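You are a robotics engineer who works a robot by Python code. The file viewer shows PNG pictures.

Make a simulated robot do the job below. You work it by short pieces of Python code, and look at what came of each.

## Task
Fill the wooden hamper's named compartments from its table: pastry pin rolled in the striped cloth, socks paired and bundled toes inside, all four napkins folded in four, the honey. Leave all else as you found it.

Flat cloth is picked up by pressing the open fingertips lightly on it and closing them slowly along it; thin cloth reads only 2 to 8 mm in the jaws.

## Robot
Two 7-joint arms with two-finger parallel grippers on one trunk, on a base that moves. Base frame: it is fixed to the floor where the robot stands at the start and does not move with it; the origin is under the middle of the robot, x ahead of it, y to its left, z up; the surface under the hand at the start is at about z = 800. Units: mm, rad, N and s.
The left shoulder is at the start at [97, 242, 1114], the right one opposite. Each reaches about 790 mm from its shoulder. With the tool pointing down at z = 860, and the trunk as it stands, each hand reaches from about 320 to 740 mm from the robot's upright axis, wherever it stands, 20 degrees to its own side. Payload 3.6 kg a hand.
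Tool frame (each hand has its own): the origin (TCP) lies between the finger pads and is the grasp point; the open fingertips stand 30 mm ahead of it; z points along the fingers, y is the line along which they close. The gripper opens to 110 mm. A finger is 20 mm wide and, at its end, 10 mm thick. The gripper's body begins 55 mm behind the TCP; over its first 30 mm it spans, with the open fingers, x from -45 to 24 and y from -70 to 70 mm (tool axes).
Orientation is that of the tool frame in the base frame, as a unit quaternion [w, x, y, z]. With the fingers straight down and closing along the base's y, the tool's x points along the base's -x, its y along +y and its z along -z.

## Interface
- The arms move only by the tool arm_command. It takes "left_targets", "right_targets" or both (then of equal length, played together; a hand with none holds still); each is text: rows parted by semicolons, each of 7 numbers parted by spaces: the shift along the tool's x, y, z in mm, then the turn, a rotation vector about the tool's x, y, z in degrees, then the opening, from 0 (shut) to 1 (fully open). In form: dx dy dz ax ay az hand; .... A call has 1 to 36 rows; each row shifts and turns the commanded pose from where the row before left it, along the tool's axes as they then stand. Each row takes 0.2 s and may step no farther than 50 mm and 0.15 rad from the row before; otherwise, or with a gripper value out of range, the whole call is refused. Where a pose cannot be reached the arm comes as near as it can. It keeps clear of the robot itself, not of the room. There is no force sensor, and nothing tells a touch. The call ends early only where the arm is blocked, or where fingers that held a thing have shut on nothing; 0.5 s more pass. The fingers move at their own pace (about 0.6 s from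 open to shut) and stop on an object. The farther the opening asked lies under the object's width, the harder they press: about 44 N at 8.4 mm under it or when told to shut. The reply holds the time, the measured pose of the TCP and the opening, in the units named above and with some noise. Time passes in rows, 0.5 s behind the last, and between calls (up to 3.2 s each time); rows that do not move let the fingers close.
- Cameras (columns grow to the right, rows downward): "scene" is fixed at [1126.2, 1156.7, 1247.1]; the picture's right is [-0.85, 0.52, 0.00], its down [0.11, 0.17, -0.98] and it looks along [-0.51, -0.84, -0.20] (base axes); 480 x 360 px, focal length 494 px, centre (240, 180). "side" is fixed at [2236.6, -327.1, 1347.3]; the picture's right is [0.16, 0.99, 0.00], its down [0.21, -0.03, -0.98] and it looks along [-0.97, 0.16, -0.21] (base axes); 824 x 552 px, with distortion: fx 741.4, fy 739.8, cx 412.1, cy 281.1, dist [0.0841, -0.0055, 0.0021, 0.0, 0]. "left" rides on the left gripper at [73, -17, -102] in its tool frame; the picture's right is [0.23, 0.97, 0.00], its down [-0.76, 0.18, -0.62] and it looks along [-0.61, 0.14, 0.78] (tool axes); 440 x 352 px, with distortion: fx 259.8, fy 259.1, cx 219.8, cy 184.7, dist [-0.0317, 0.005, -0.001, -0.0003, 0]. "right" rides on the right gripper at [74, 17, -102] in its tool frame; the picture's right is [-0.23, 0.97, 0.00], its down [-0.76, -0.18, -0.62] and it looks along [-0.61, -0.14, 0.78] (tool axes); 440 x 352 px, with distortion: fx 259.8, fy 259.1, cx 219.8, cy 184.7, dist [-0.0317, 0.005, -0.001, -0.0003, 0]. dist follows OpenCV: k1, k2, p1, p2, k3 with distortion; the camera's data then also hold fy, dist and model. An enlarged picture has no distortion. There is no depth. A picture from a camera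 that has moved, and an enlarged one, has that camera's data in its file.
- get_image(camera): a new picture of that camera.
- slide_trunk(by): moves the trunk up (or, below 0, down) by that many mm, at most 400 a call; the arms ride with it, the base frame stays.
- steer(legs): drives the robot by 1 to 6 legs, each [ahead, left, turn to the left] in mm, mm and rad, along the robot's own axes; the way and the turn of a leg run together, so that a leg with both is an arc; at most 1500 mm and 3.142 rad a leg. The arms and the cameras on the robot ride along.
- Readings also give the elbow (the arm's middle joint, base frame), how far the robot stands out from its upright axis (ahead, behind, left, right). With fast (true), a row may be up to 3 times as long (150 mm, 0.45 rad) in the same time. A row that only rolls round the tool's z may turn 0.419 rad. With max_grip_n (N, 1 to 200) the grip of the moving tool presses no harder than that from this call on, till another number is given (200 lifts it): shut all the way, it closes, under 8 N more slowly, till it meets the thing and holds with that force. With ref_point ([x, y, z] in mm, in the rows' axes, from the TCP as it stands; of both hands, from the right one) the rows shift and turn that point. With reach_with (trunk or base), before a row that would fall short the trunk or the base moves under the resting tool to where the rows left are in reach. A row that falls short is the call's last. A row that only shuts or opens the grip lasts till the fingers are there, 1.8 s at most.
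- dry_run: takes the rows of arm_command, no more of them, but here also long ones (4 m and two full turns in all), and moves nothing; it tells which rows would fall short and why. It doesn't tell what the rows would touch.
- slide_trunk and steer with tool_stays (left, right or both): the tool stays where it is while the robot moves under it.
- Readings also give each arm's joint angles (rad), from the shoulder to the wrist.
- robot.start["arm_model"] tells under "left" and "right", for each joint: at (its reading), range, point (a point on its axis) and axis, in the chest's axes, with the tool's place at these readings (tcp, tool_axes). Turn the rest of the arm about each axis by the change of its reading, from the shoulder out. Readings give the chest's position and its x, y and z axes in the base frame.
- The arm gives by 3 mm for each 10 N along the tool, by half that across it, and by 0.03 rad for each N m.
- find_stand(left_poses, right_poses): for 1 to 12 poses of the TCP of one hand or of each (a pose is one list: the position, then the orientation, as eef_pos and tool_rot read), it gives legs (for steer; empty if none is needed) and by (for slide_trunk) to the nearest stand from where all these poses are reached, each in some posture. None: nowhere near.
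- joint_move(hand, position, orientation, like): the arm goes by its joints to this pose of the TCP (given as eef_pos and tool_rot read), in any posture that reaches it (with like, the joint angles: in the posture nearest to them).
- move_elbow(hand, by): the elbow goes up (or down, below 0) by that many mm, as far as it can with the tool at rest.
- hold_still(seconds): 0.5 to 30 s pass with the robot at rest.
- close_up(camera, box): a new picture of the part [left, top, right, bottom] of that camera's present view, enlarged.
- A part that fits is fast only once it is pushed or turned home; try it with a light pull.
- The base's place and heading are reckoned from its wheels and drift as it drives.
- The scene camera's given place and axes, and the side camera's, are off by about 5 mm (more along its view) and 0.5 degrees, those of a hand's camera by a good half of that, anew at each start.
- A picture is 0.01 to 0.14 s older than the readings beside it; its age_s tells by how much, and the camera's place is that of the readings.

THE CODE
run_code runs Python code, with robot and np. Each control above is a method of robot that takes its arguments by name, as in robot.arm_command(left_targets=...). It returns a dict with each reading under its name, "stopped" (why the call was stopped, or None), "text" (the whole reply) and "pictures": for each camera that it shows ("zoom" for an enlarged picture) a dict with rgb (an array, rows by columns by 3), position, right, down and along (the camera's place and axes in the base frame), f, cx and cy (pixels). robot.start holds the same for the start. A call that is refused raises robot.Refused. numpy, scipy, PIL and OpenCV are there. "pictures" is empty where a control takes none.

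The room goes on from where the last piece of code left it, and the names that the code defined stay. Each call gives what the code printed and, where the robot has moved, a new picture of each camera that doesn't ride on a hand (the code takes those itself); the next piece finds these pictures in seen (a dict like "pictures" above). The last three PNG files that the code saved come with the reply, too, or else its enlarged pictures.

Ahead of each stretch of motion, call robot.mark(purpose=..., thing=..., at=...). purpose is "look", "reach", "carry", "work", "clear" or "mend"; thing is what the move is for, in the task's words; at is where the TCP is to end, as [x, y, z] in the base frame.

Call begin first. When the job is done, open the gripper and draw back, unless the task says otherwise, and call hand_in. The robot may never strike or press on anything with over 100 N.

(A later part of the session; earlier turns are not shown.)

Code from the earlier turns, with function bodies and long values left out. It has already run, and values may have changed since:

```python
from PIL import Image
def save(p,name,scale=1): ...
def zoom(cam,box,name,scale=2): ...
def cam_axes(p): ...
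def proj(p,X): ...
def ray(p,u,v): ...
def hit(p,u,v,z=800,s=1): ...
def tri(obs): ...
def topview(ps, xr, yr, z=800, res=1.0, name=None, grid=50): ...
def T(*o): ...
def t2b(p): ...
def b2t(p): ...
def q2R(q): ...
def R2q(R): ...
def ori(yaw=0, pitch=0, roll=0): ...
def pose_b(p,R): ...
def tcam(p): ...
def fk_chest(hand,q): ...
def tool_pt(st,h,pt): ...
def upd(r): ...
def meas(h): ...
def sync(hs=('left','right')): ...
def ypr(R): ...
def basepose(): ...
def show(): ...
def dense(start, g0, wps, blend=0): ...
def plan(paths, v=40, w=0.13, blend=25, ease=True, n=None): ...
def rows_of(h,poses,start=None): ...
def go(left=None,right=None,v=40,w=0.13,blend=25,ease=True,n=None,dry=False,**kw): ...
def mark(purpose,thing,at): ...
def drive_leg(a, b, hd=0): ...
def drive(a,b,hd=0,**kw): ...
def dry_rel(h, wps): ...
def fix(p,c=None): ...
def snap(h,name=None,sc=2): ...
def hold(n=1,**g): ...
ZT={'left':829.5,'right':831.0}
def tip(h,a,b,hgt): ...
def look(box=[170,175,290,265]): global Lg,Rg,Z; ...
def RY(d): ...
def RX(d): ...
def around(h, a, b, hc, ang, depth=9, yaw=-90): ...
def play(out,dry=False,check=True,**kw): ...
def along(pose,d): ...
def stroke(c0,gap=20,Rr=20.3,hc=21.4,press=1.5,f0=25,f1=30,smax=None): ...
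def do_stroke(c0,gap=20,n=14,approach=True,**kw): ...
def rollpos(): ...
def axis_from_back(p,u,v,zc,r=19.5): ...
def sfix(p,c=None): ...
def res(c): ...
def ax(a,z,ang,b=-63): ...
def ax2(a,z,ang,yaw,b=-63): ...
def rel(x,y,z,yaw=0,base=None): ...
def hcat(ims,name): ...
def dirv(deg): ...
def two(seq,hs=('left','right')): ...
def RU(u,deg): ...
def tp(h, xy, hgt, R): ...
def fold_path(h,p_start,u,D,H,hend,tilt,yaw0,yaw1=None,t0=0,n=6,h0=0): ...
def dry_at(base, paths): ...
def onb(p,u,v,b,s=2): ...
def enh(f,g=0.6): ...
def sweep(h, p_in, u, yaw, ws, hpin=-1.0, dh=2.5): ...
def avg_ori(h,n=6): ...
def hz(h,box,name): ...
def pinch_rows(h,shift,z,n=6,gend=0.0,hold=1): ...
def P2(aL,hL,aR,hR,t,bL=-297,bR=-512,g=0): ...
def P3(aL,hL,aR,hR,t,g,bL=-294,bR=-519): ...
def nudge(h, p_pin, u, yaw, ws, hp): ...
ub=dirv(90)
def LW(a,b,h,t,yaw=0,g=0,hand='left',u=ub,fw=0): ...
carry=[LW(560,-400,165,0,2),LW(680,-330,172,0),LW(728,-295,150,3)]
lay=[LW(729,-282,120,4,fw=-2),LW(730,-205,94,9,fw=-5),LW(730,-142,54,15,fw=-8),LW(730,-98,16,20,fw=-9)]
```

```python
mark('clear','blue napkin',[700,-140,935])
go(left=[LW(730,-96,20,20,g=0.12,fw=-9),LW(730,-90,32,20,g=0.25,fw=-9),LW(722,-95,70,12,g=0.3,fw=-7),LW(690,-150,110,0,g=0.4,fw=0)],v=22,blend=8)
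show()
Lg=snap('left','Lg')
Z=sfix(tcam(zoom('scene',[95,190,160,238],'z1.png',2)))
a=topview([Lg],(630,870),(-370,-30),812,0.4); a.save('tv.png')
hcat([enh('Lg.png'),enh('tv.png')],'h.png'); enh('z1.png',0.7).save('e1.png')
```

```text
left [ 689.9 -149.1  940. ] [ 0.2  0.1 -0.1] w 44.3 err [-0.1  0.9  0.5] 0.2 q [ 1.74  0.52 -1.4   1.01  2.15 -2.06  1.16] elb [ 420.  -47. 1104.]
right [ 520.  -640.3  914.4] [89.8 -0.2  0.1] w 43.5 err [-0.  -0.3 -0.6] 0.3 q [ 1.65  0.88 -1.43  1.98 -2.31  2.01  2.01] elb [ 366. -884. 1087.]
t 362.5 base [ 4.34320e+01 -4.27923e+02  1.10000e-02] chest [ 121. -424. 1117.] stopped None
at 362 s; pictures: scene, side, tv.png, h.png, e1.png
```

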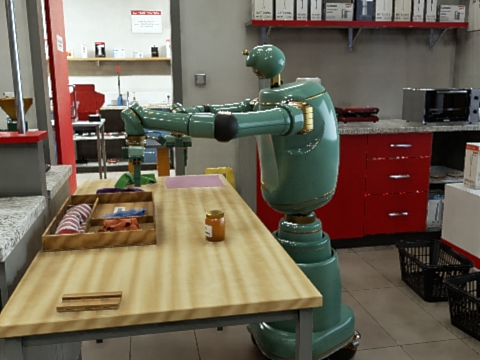

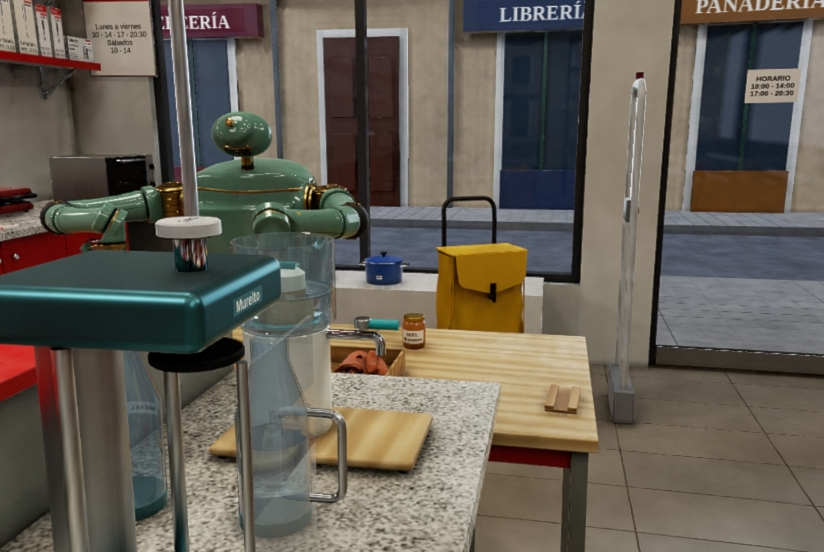

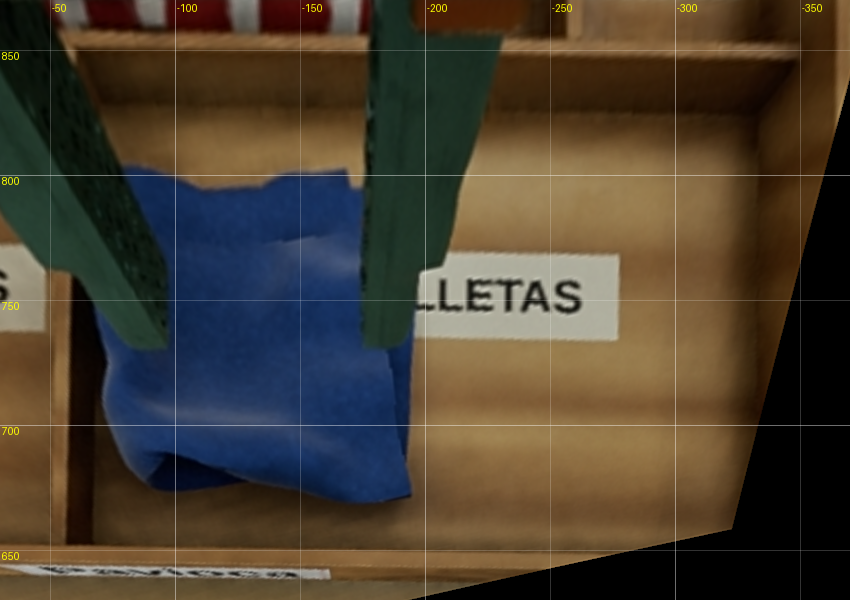

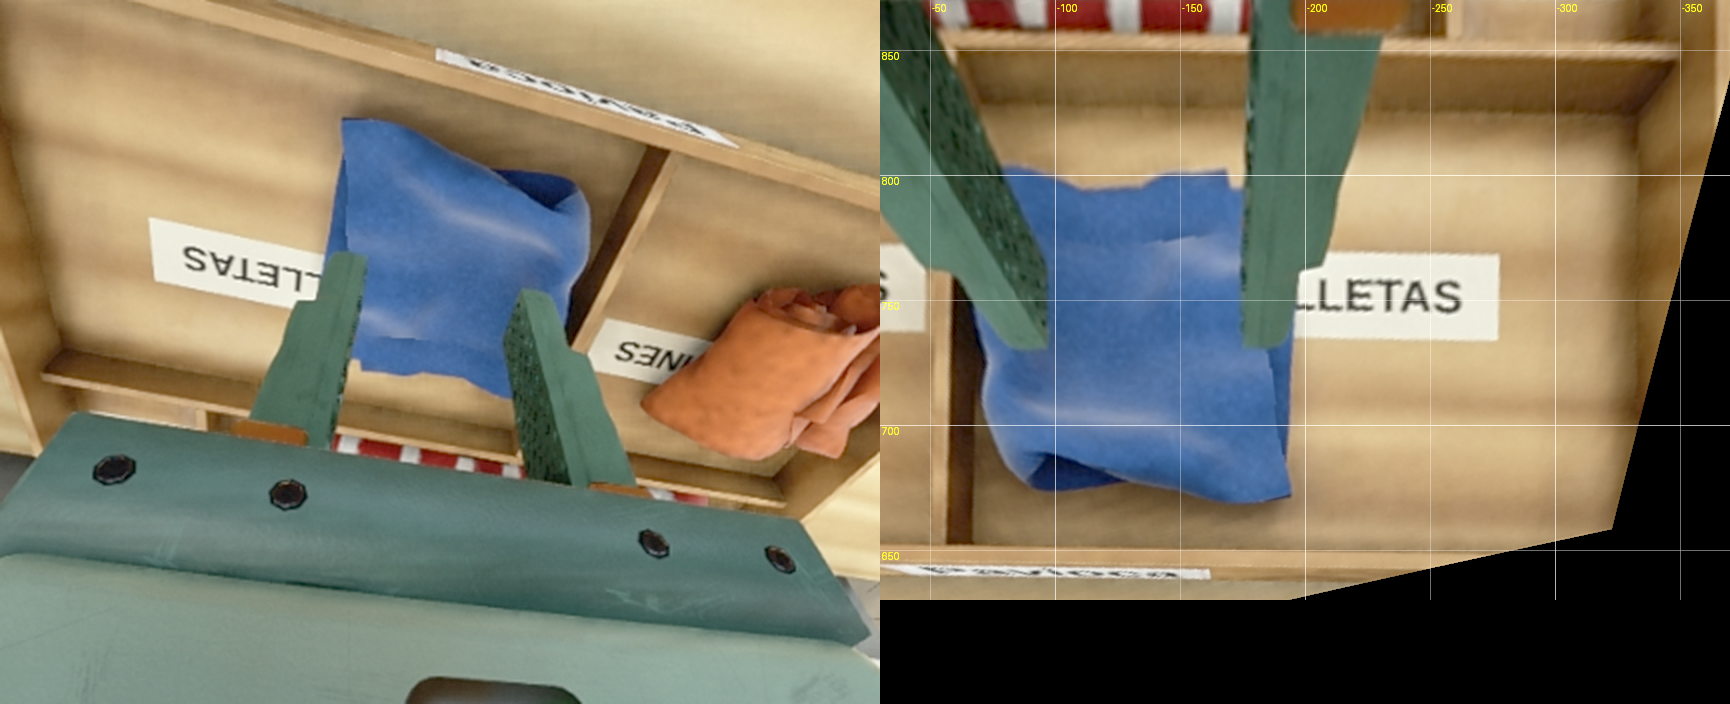

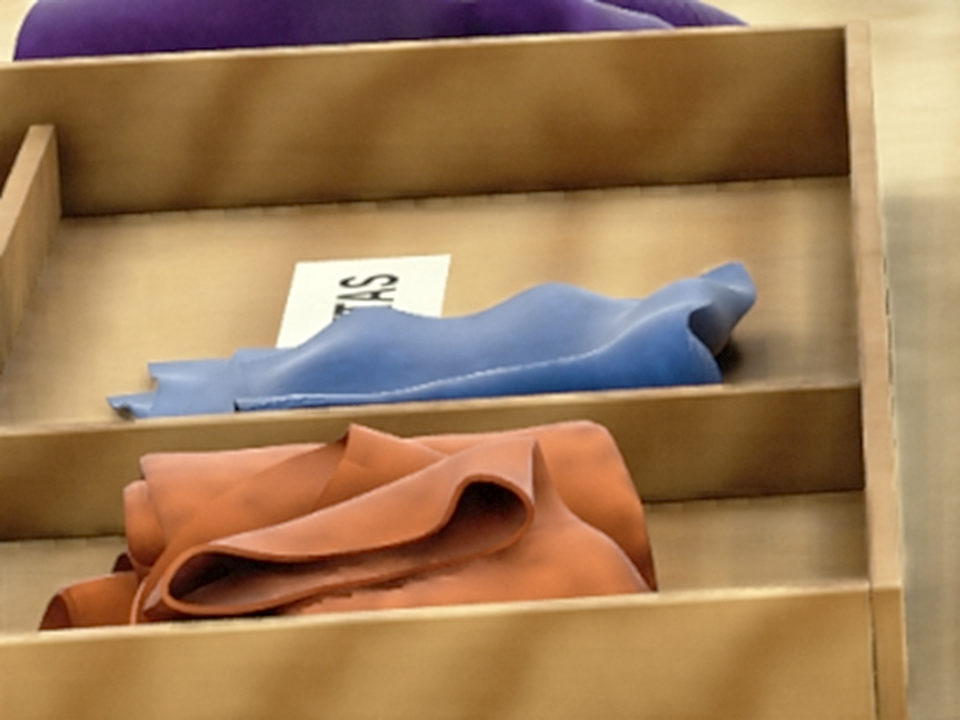

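```python
Lw=[([560,-450,930],ori(-60),0.4),(tip('left',447,-605,40),ori(-92),0.4),(tip('left',447,-605,-3),ori(-92),0.4),(tip('left',447,-590,130),ori(-92),0),(tip('left',420,-320,125),ori(-90),0)]
Rw=[([480,-760,900],ori(90),0.4),(tip('right',441,-800,40),ori(88),0.4),(tip('right',441,-800,-3),ori(88),0.4),(tip('right',441,-785,130),ori(88),0),(tip('right',420,-515,125),ori(90),0)]
print(go(left=Lw,right=Rw,dry=True,v=48))
```

```text
24 rows: every row is in reach
True
at 362 s; pictures: scene, side
```

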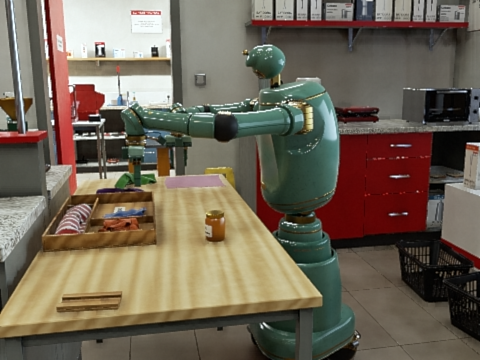

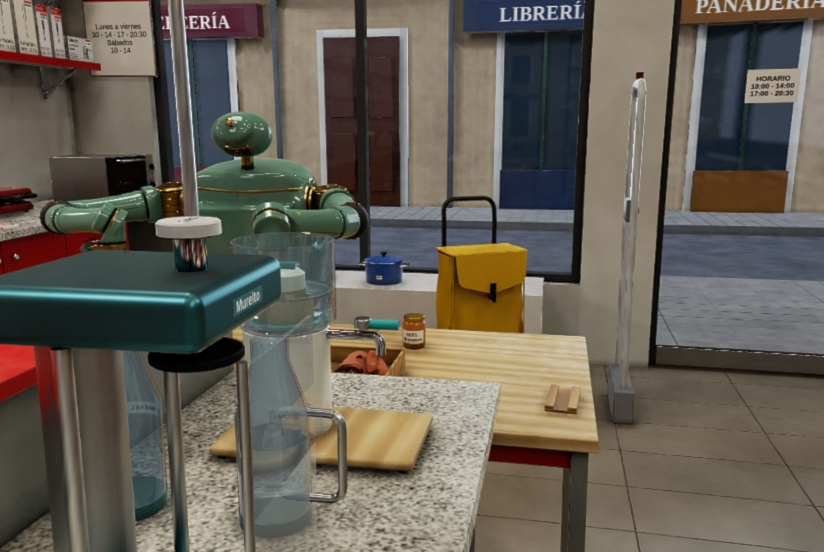

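```python
mark('reach','pink napkin',[449,-603,828])
go(left=[([560,-430,930],ori(-55),0.4),(tip('left',449,-603,60),ori(-92),0.44)],right=[([480,-750,905],ori(90),0.42),(tip('right',443,-802,60),ori(88),0.44)],v=45,blend=40)
show()
Lg=snap('left','Lg'); Rg=snap('right','Rg')
a=topview([Lg],(290,620),(-720,-540),801,0.4); b=topview([Rg],(290,620),(-880,-700),801,0.4)
hcat([a,b],'tv.png')
hcat([Image.open('Lg.png'),Image.open('Rg.png')],'h.png')
```

```text
left [ 449.1 -603.4  890.5] [-92.    0.    0.4] w 47.2 err [ 0.1 -0.4  1. ] 0.4 q [ 1.56 -0.36 -1.44  1.23  2.   -2.1   0.66] elb [ 413. -317. 1052.]
right [ 443.1 -802.9  891. ] [88.   0.1  0.1] w 49.4 err [ 0.1 -0.9 -0. ] 0.1 q [ 1.53  1.46 -1.41  2.17 -2.22  1.83  1.75] elb [ 209. -972. 1102.]
t 365.9 base [ 4.34320e+01 -4.27923e+02  1.10000e-02] chest [ 121. -424. 1117.] stopped None
at 366 s; pictures: scene, side, Rg.png, tv.png, h.png
```

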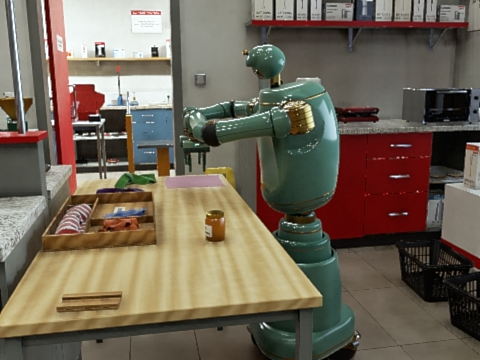

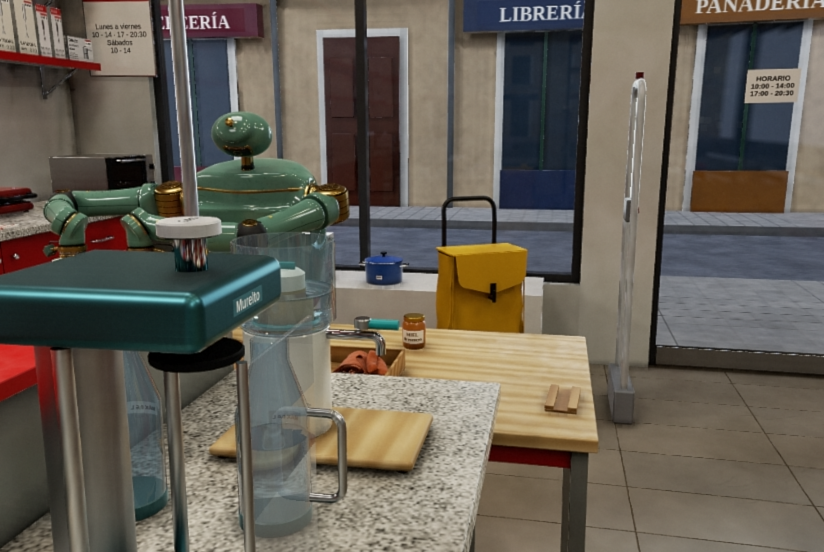

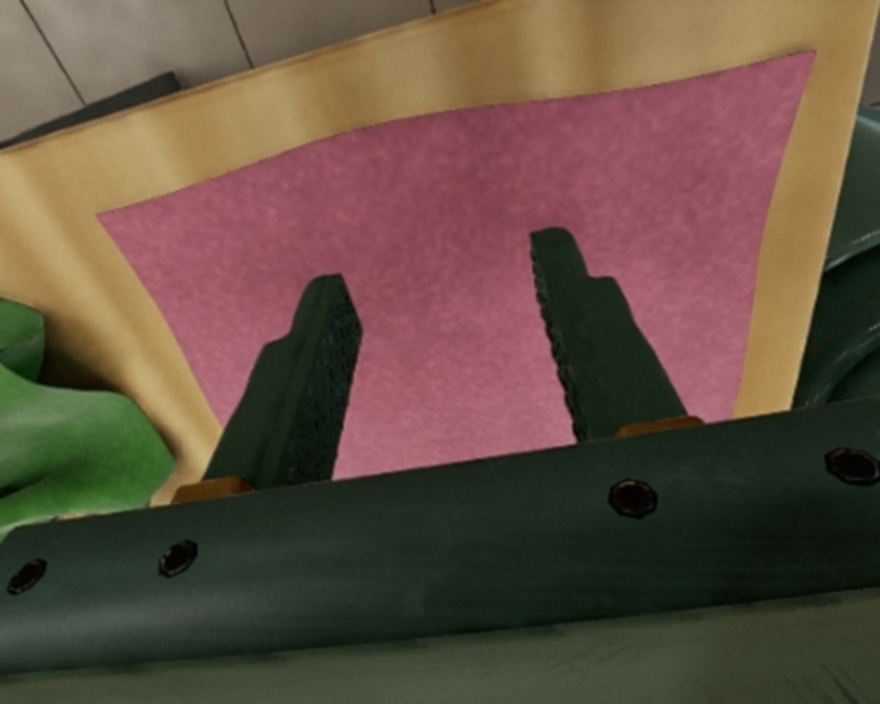

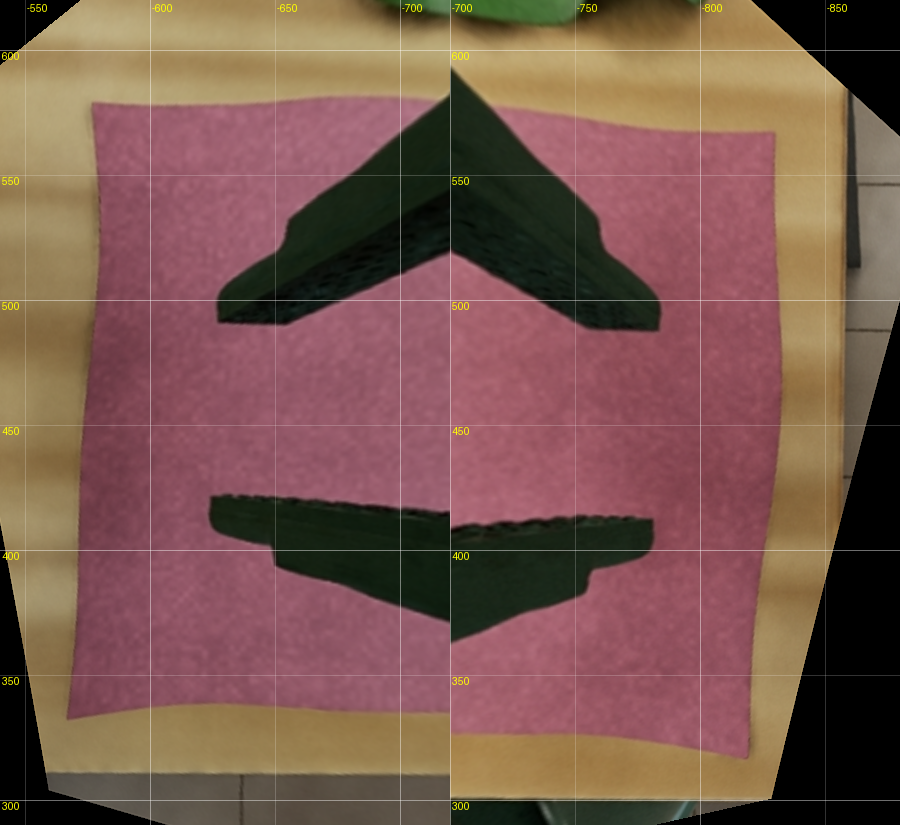

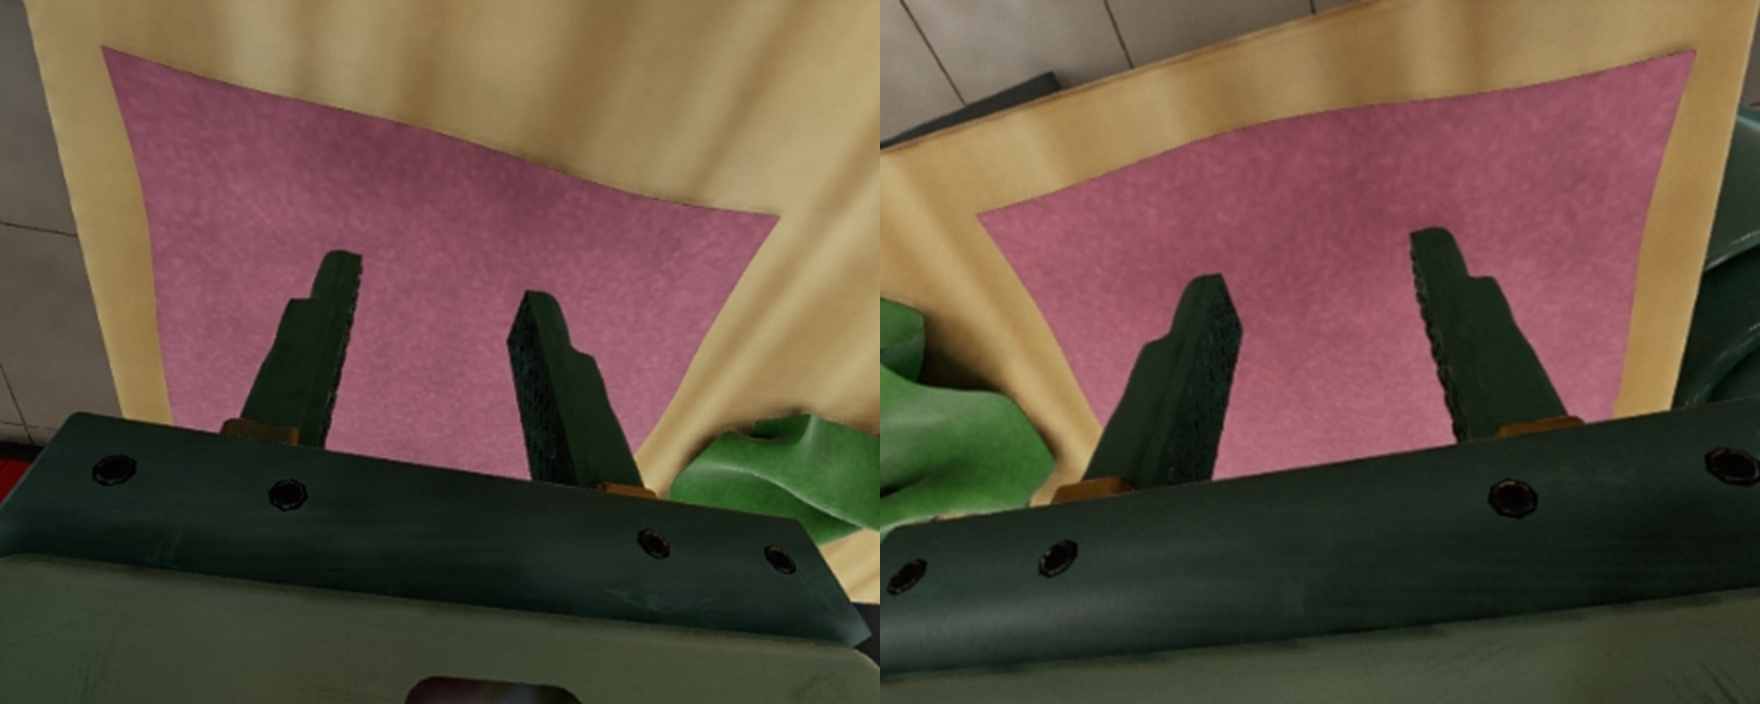

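```python
go(left=[(tip('left',456.5,-604,9),ori(-92.5,0,0.2),None),(tip('left',456.5,-604,-3),None,None)],right=[(tip('right',443,-800,9),ori(87.5,0,0.1),None),(tip('right',443,-800,-2.8),None,None)],v=26,blend=4)
show()
mark('work','pink napkin',[456.5,-604,826])
play({'left':pinch_rows('left',(0,0),ZT['left']-3,n=9),'right':pinch_rows('right',(0,0),ZT['right']-2.8,n=9)})
show()
Lg=snap('left','Lg'); Rg=snap('right','Rg')
a=topview([Lg],(290,620),(-720,-540),801,0.4); b=topview([Rg],(290,620),(-880,-700),801,0.4)
hcat([a,b],'tv.png')
hcat([Image.open('Lg.png'),Image.open('Rg.png')],'h.png')
Z=sfix(tcam(zoom('scene',[160,160,230,200],'z1.png',2)))
```

```text
left [ 457.1 -604.3  829.5] [-92.4  -0.2   0.4] w 47.2 err [ 0.6 -0.3  3. ] 0.3 q [ 1.42 -0.38 -1.48  1.13  1.82 -1.99  0.51] elb [ 401. -321. 1016.]
right [ 443.  -800.9  831.5] [87.8 -0.3  0.4] w 46.7 err [-0.  -0.9  3.3] 0.5 q [ 1.4   1.42 -1.47  2.13 -2.26  1.64  1.86] elb [ 218. -968. 1087.]
t 367.2 base [ 4.34320e+01 -4.27923e+02  1.10000e-02] chest [ 120. -424. 1118.] stopped None
left [ 456.6 -605.   829.6] [-92.5   0.1   0.5] w 1.9 err [ 0.1 -1.   3.2] 0.3 q [ 1.42 -0.38 -1.48  1.14  1.81 -1.98  0.51] elb [ 400. -320. 1016.]
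right [ 443.7 -800.7  831.5] [87.5 -0.4 -0.2] w 1.9 err [ 0.7 -0.7  3.4] 0.5 q [ 1.39  1.42 -1.46  2.13 -2.27  1.63  1.87] elb [ 218. -968. 1087.]
t 371.2 base [ 4.35260e+01 -4.27889e+02  1.10000e-02] chest [ 120. -424. 1118.] stopped None
at 371 s; pictures: scene, side, tv.png, h.png, z1.png
```

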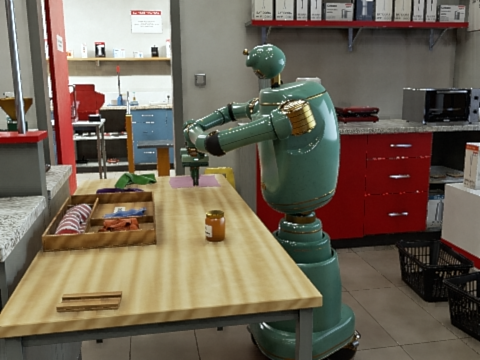

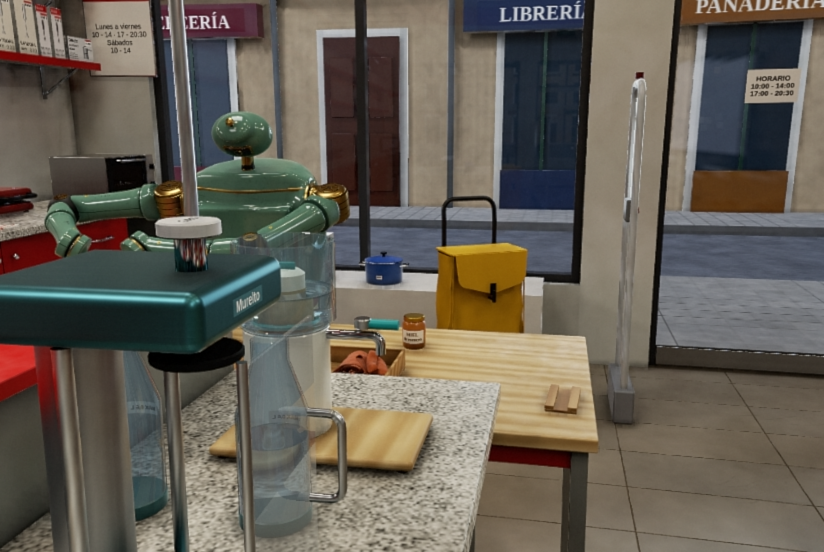

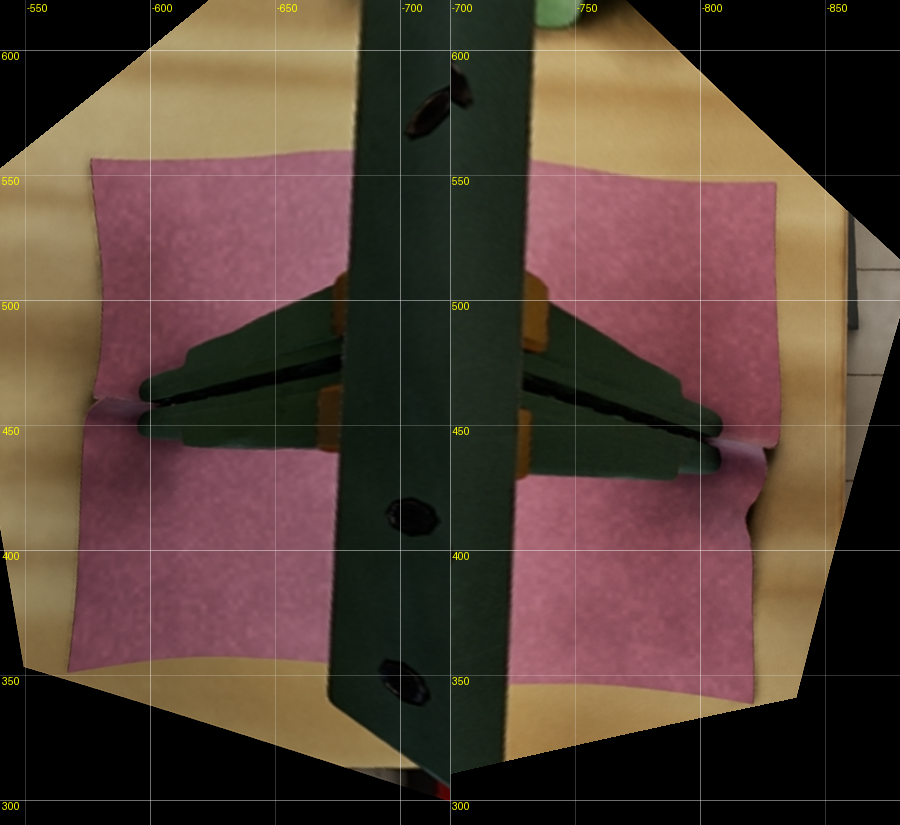

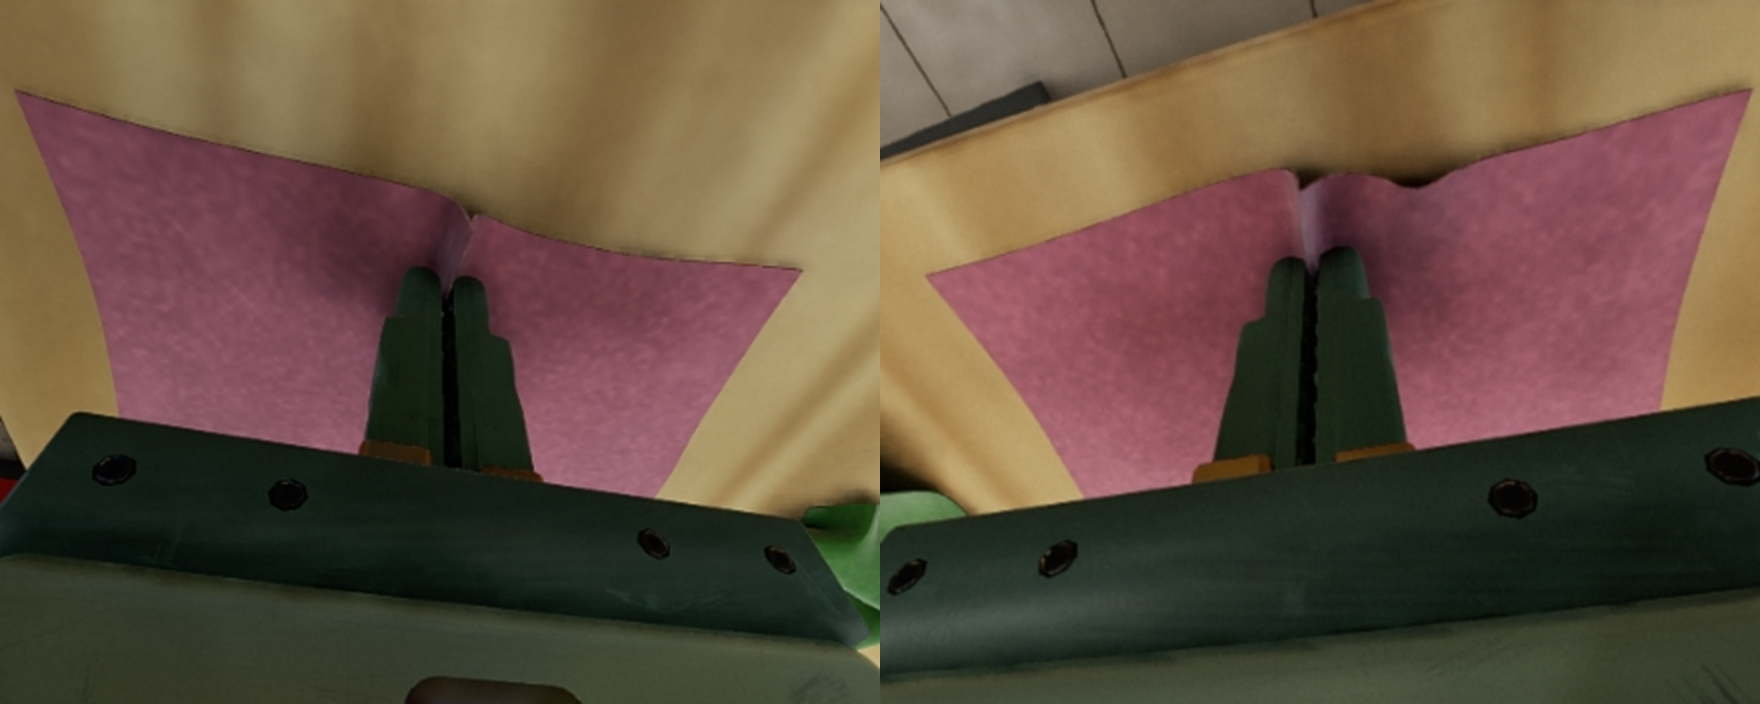

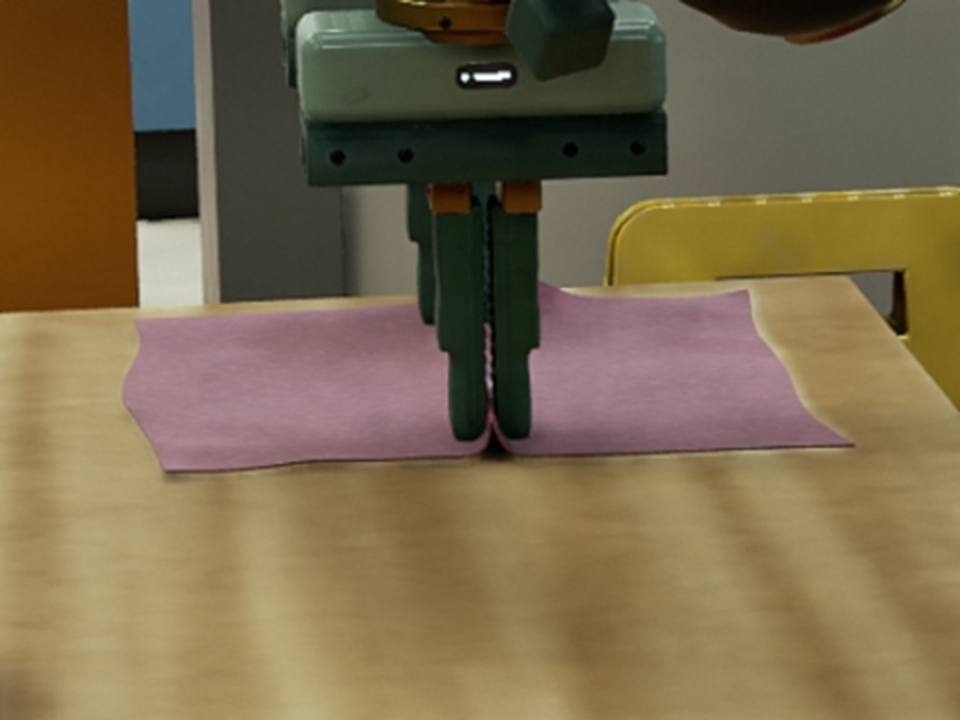

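```python
def P2(aL,aR,h,t,bL,bR,g=0,yw=0,hR=None):
    return (tp('left',(aL,bL),h,RY(t)*ori(-90+yw))+(g,),tp('right',(aR,bR),h if hR is None else hR,RY(t)*ori(90+yw))+(g,))
mark('work','pink napkin',[560,-340,834])
seq=[P2(456.5,443,40,0,-604,-800,yw=-2.5),P2(440,429,122,0,-570,-766,yw=-2),P2(385,379,128,0,-380,-576),P2(375,370,116,0,-342,-538),P2(430,425,88,8,-340,-536),P2(500,495,46,18,-340,-536),P2(550,545,9,26,-340,-536)]
print(go(**two(seq),v=30,blend=20,dry=True))
go(**two(seq[:4]),v=32,blend=25)
show()
Z=sfix(tcam(zoom('scene',[185,150,265,210],'z0.png',2)))
go(**two(seq[4:]),v=24,blend=20)
show()
Lg=snap('left','Lg'); Rg=snap('right','Rg')
Z=sfix(tcam(zoom('scene',[160,172,220,217],'z1.png',2)))
hcat([Image.open('Lg.png'),Image.open('Rg.png')],'h.png')
hcat([Image.open('z0.png'),Image.open('z1.png')],'h2.png')
```

```text
22 rows: every row is in reach
True
left [ 374.7 -342.7  945.9] [-89.9   0.2   0.3] w 1.9 err [-0.3 -0.7  0.4] 0.4 q [ 1.71  0.48 -1.4   2.35  2.33 -2.12  1.01] elb [ 425.  -60. 1095.]
right [ 370.4 -538.8  946.9] [90.   0.2 -0.1] w 1.9 err [ 0.4 -0.8 -0.1] 0.2 q [ 1.63  0.61 -1.32  2.44 -2.32  2.21  2.62] elb [ 413. -820. 1078.]
t 374.5 base [ 4.34320e+01 -4.27923e+02  1.10000e-02] chest [ 121. -424. 1117.] stopped None
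left [ 563.  -339.6  836.5] [-89.9   0.2 -25.8] w 1.9 err [-0.2  0.4  1. ] 0.3 q [ 1.47  0.21 -1.36  1.1   2.44 -2.34  0.19] elb [ 434. -142. 1022.]
right [ 558.7 -537.1  836.4] [90.   0.  25.9] w 1.9 err [ 0.6 -1.1 -0.6] 0.1 q [ 1.58  0.35 -1.58  1.22 -2.11  2.13  1.73] elb [ 440. -741. 1052.]
t 377.8 base [ 4.34320e+01 -4.27923e+02  1.10000e-02] chest [ 121. -424. 1118.] stopped None
at 378 s; pictures: scene, side, z1.png, h.png, h2.png
```

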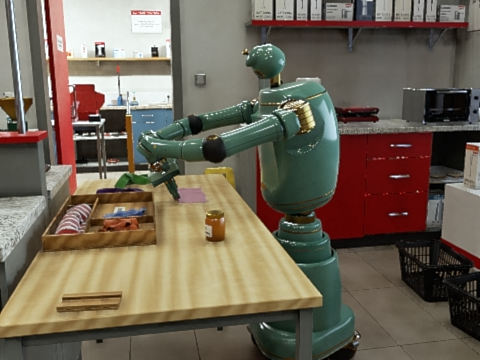

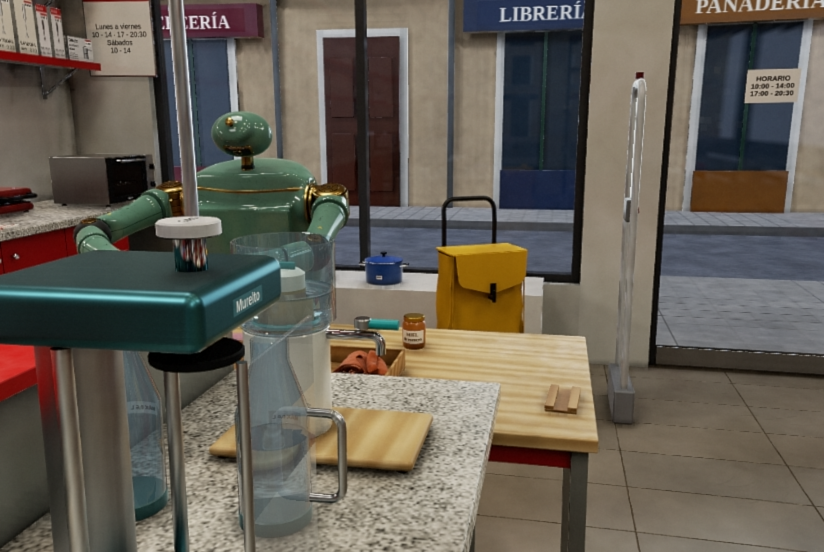

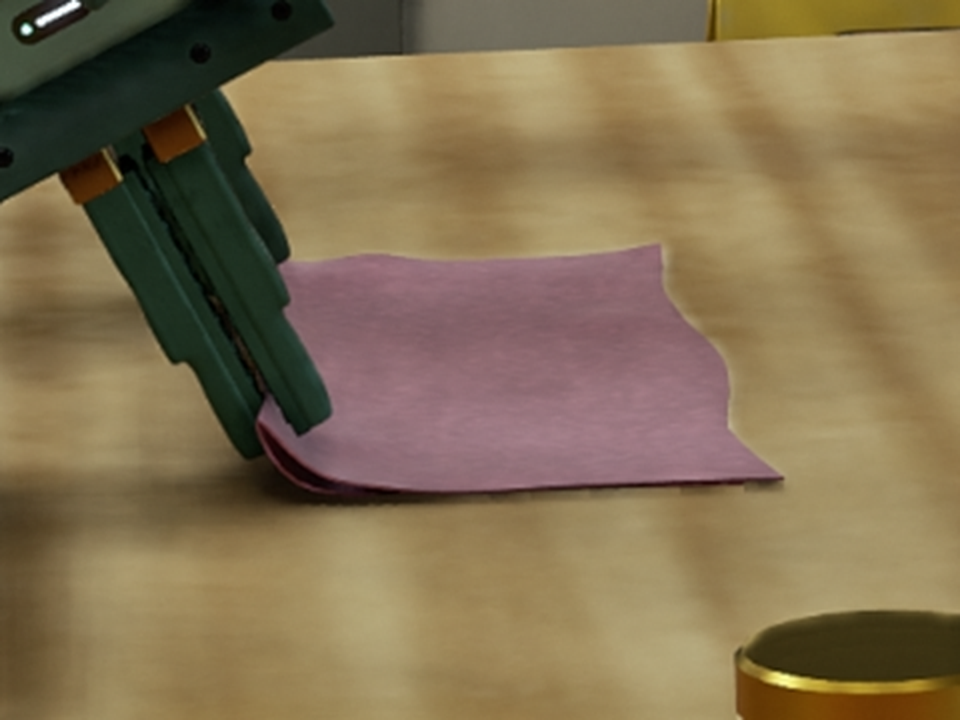

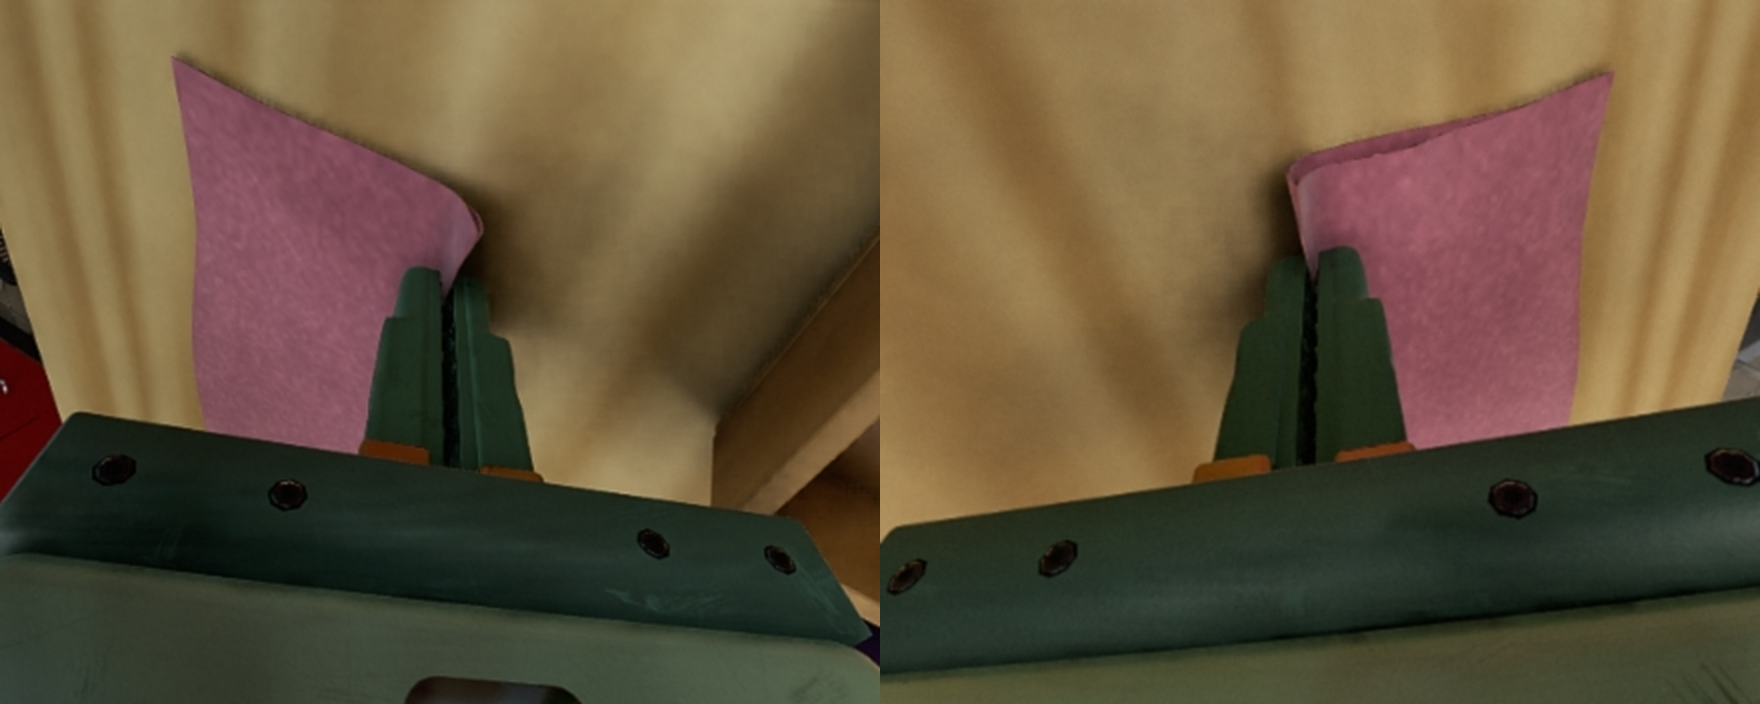

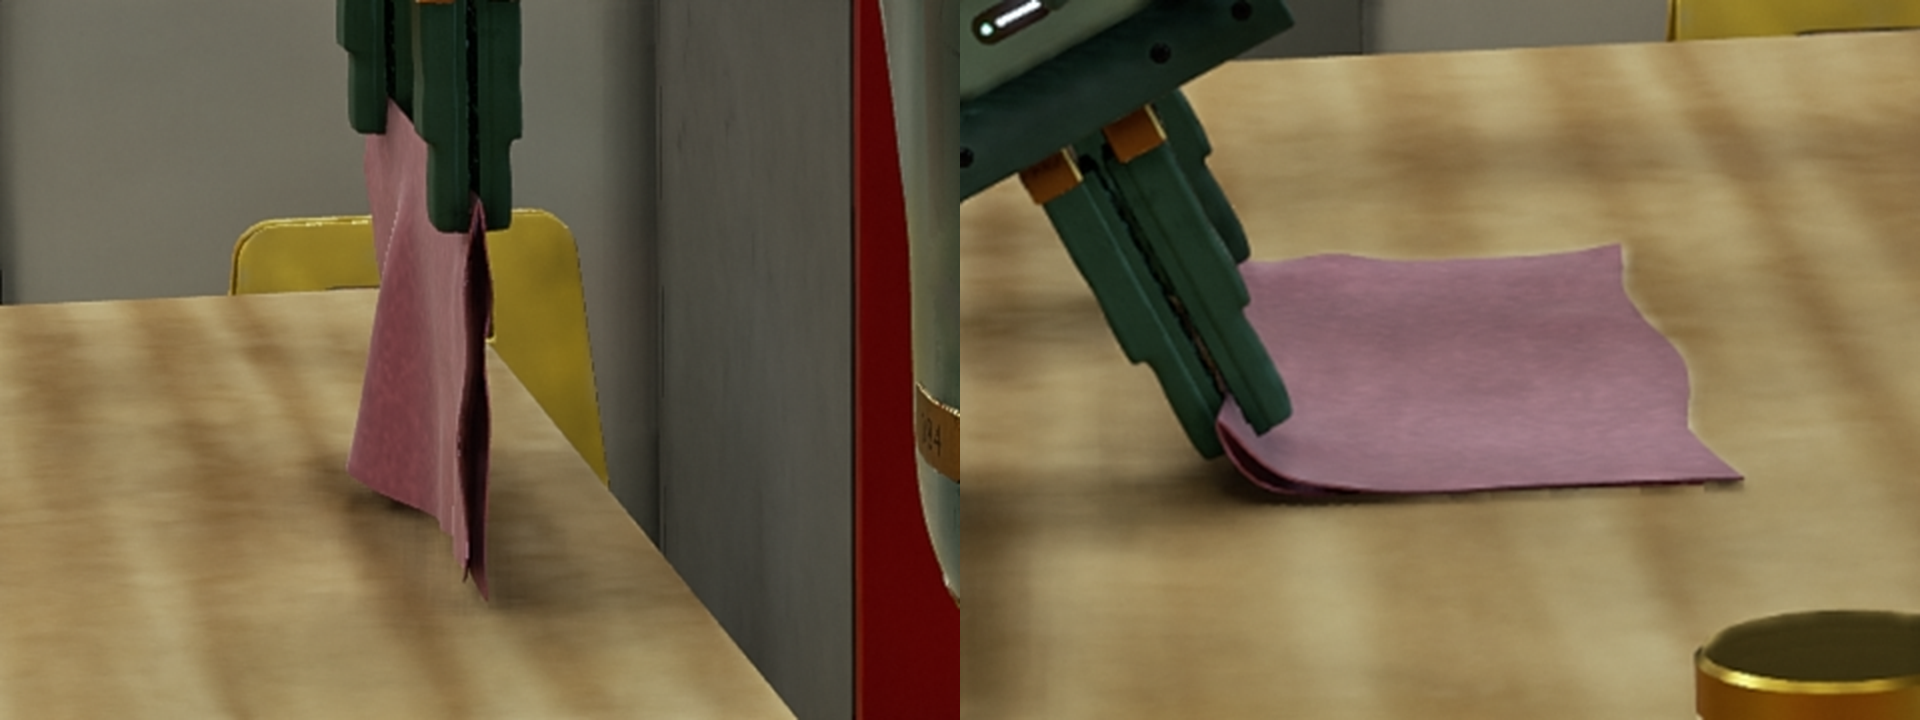

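```python
mark('clear','pink napkin',[565,-340,865])
seq=[P2(553,548,13,26,-340,-536,g=0.12),P2(560,555,22,25,-340,-536,g=0.25),P2(560,555,45,18,-342,-545,g=0.32)]
go(**two(seq),v=16,blend=6)
mark('reach','pink napkin',[505,-438,827])
go(left=[(tip('left',505,-438,32),ori(0,0,0.35),0.55)],right=[([590,-680,935],ori(90),0.45)],v=40)
show()
Lg=snap('left','Lg'); Rg=snap('right','Rg'); a=topview([Lg],(410,610),(-600,-280),802,0.4,grid=10); a.save('tv.png')
Z=sfix(tcam(zoom('scene',[160,172,220,217],'z1.png',2)))
hcat([Image.open('Lg.png'),enh('Rg.png')],'h.png')
```

```text
left [ 505.7 -437.9  861.9] [0.1 0.1 0.2] w 59.7 err [0.7 0.1 0.4] 0.1 q [ 1.69  0.16 -1.65  1.64  2.03 -1.8   2.04] elb [ 447. -156. 1080.]
right [ 591.  -681.5  934.7] [90.1  0.   0.4] w 50.0 err [ 1.  -1.5 -0.3] 0.4 q [ 1.76  0.83 -1.5   1.66 -2.24  2.    1.74] elb [ 377. -874. 1110.]
t 382.7 base [ 4.34320e+01 -4.27923e+02  1.10000e-02] chest [ 121. -424. 1117.] stopped None
at 383 s; pictures: scene, side, tv.png, z1.png, h.png
```

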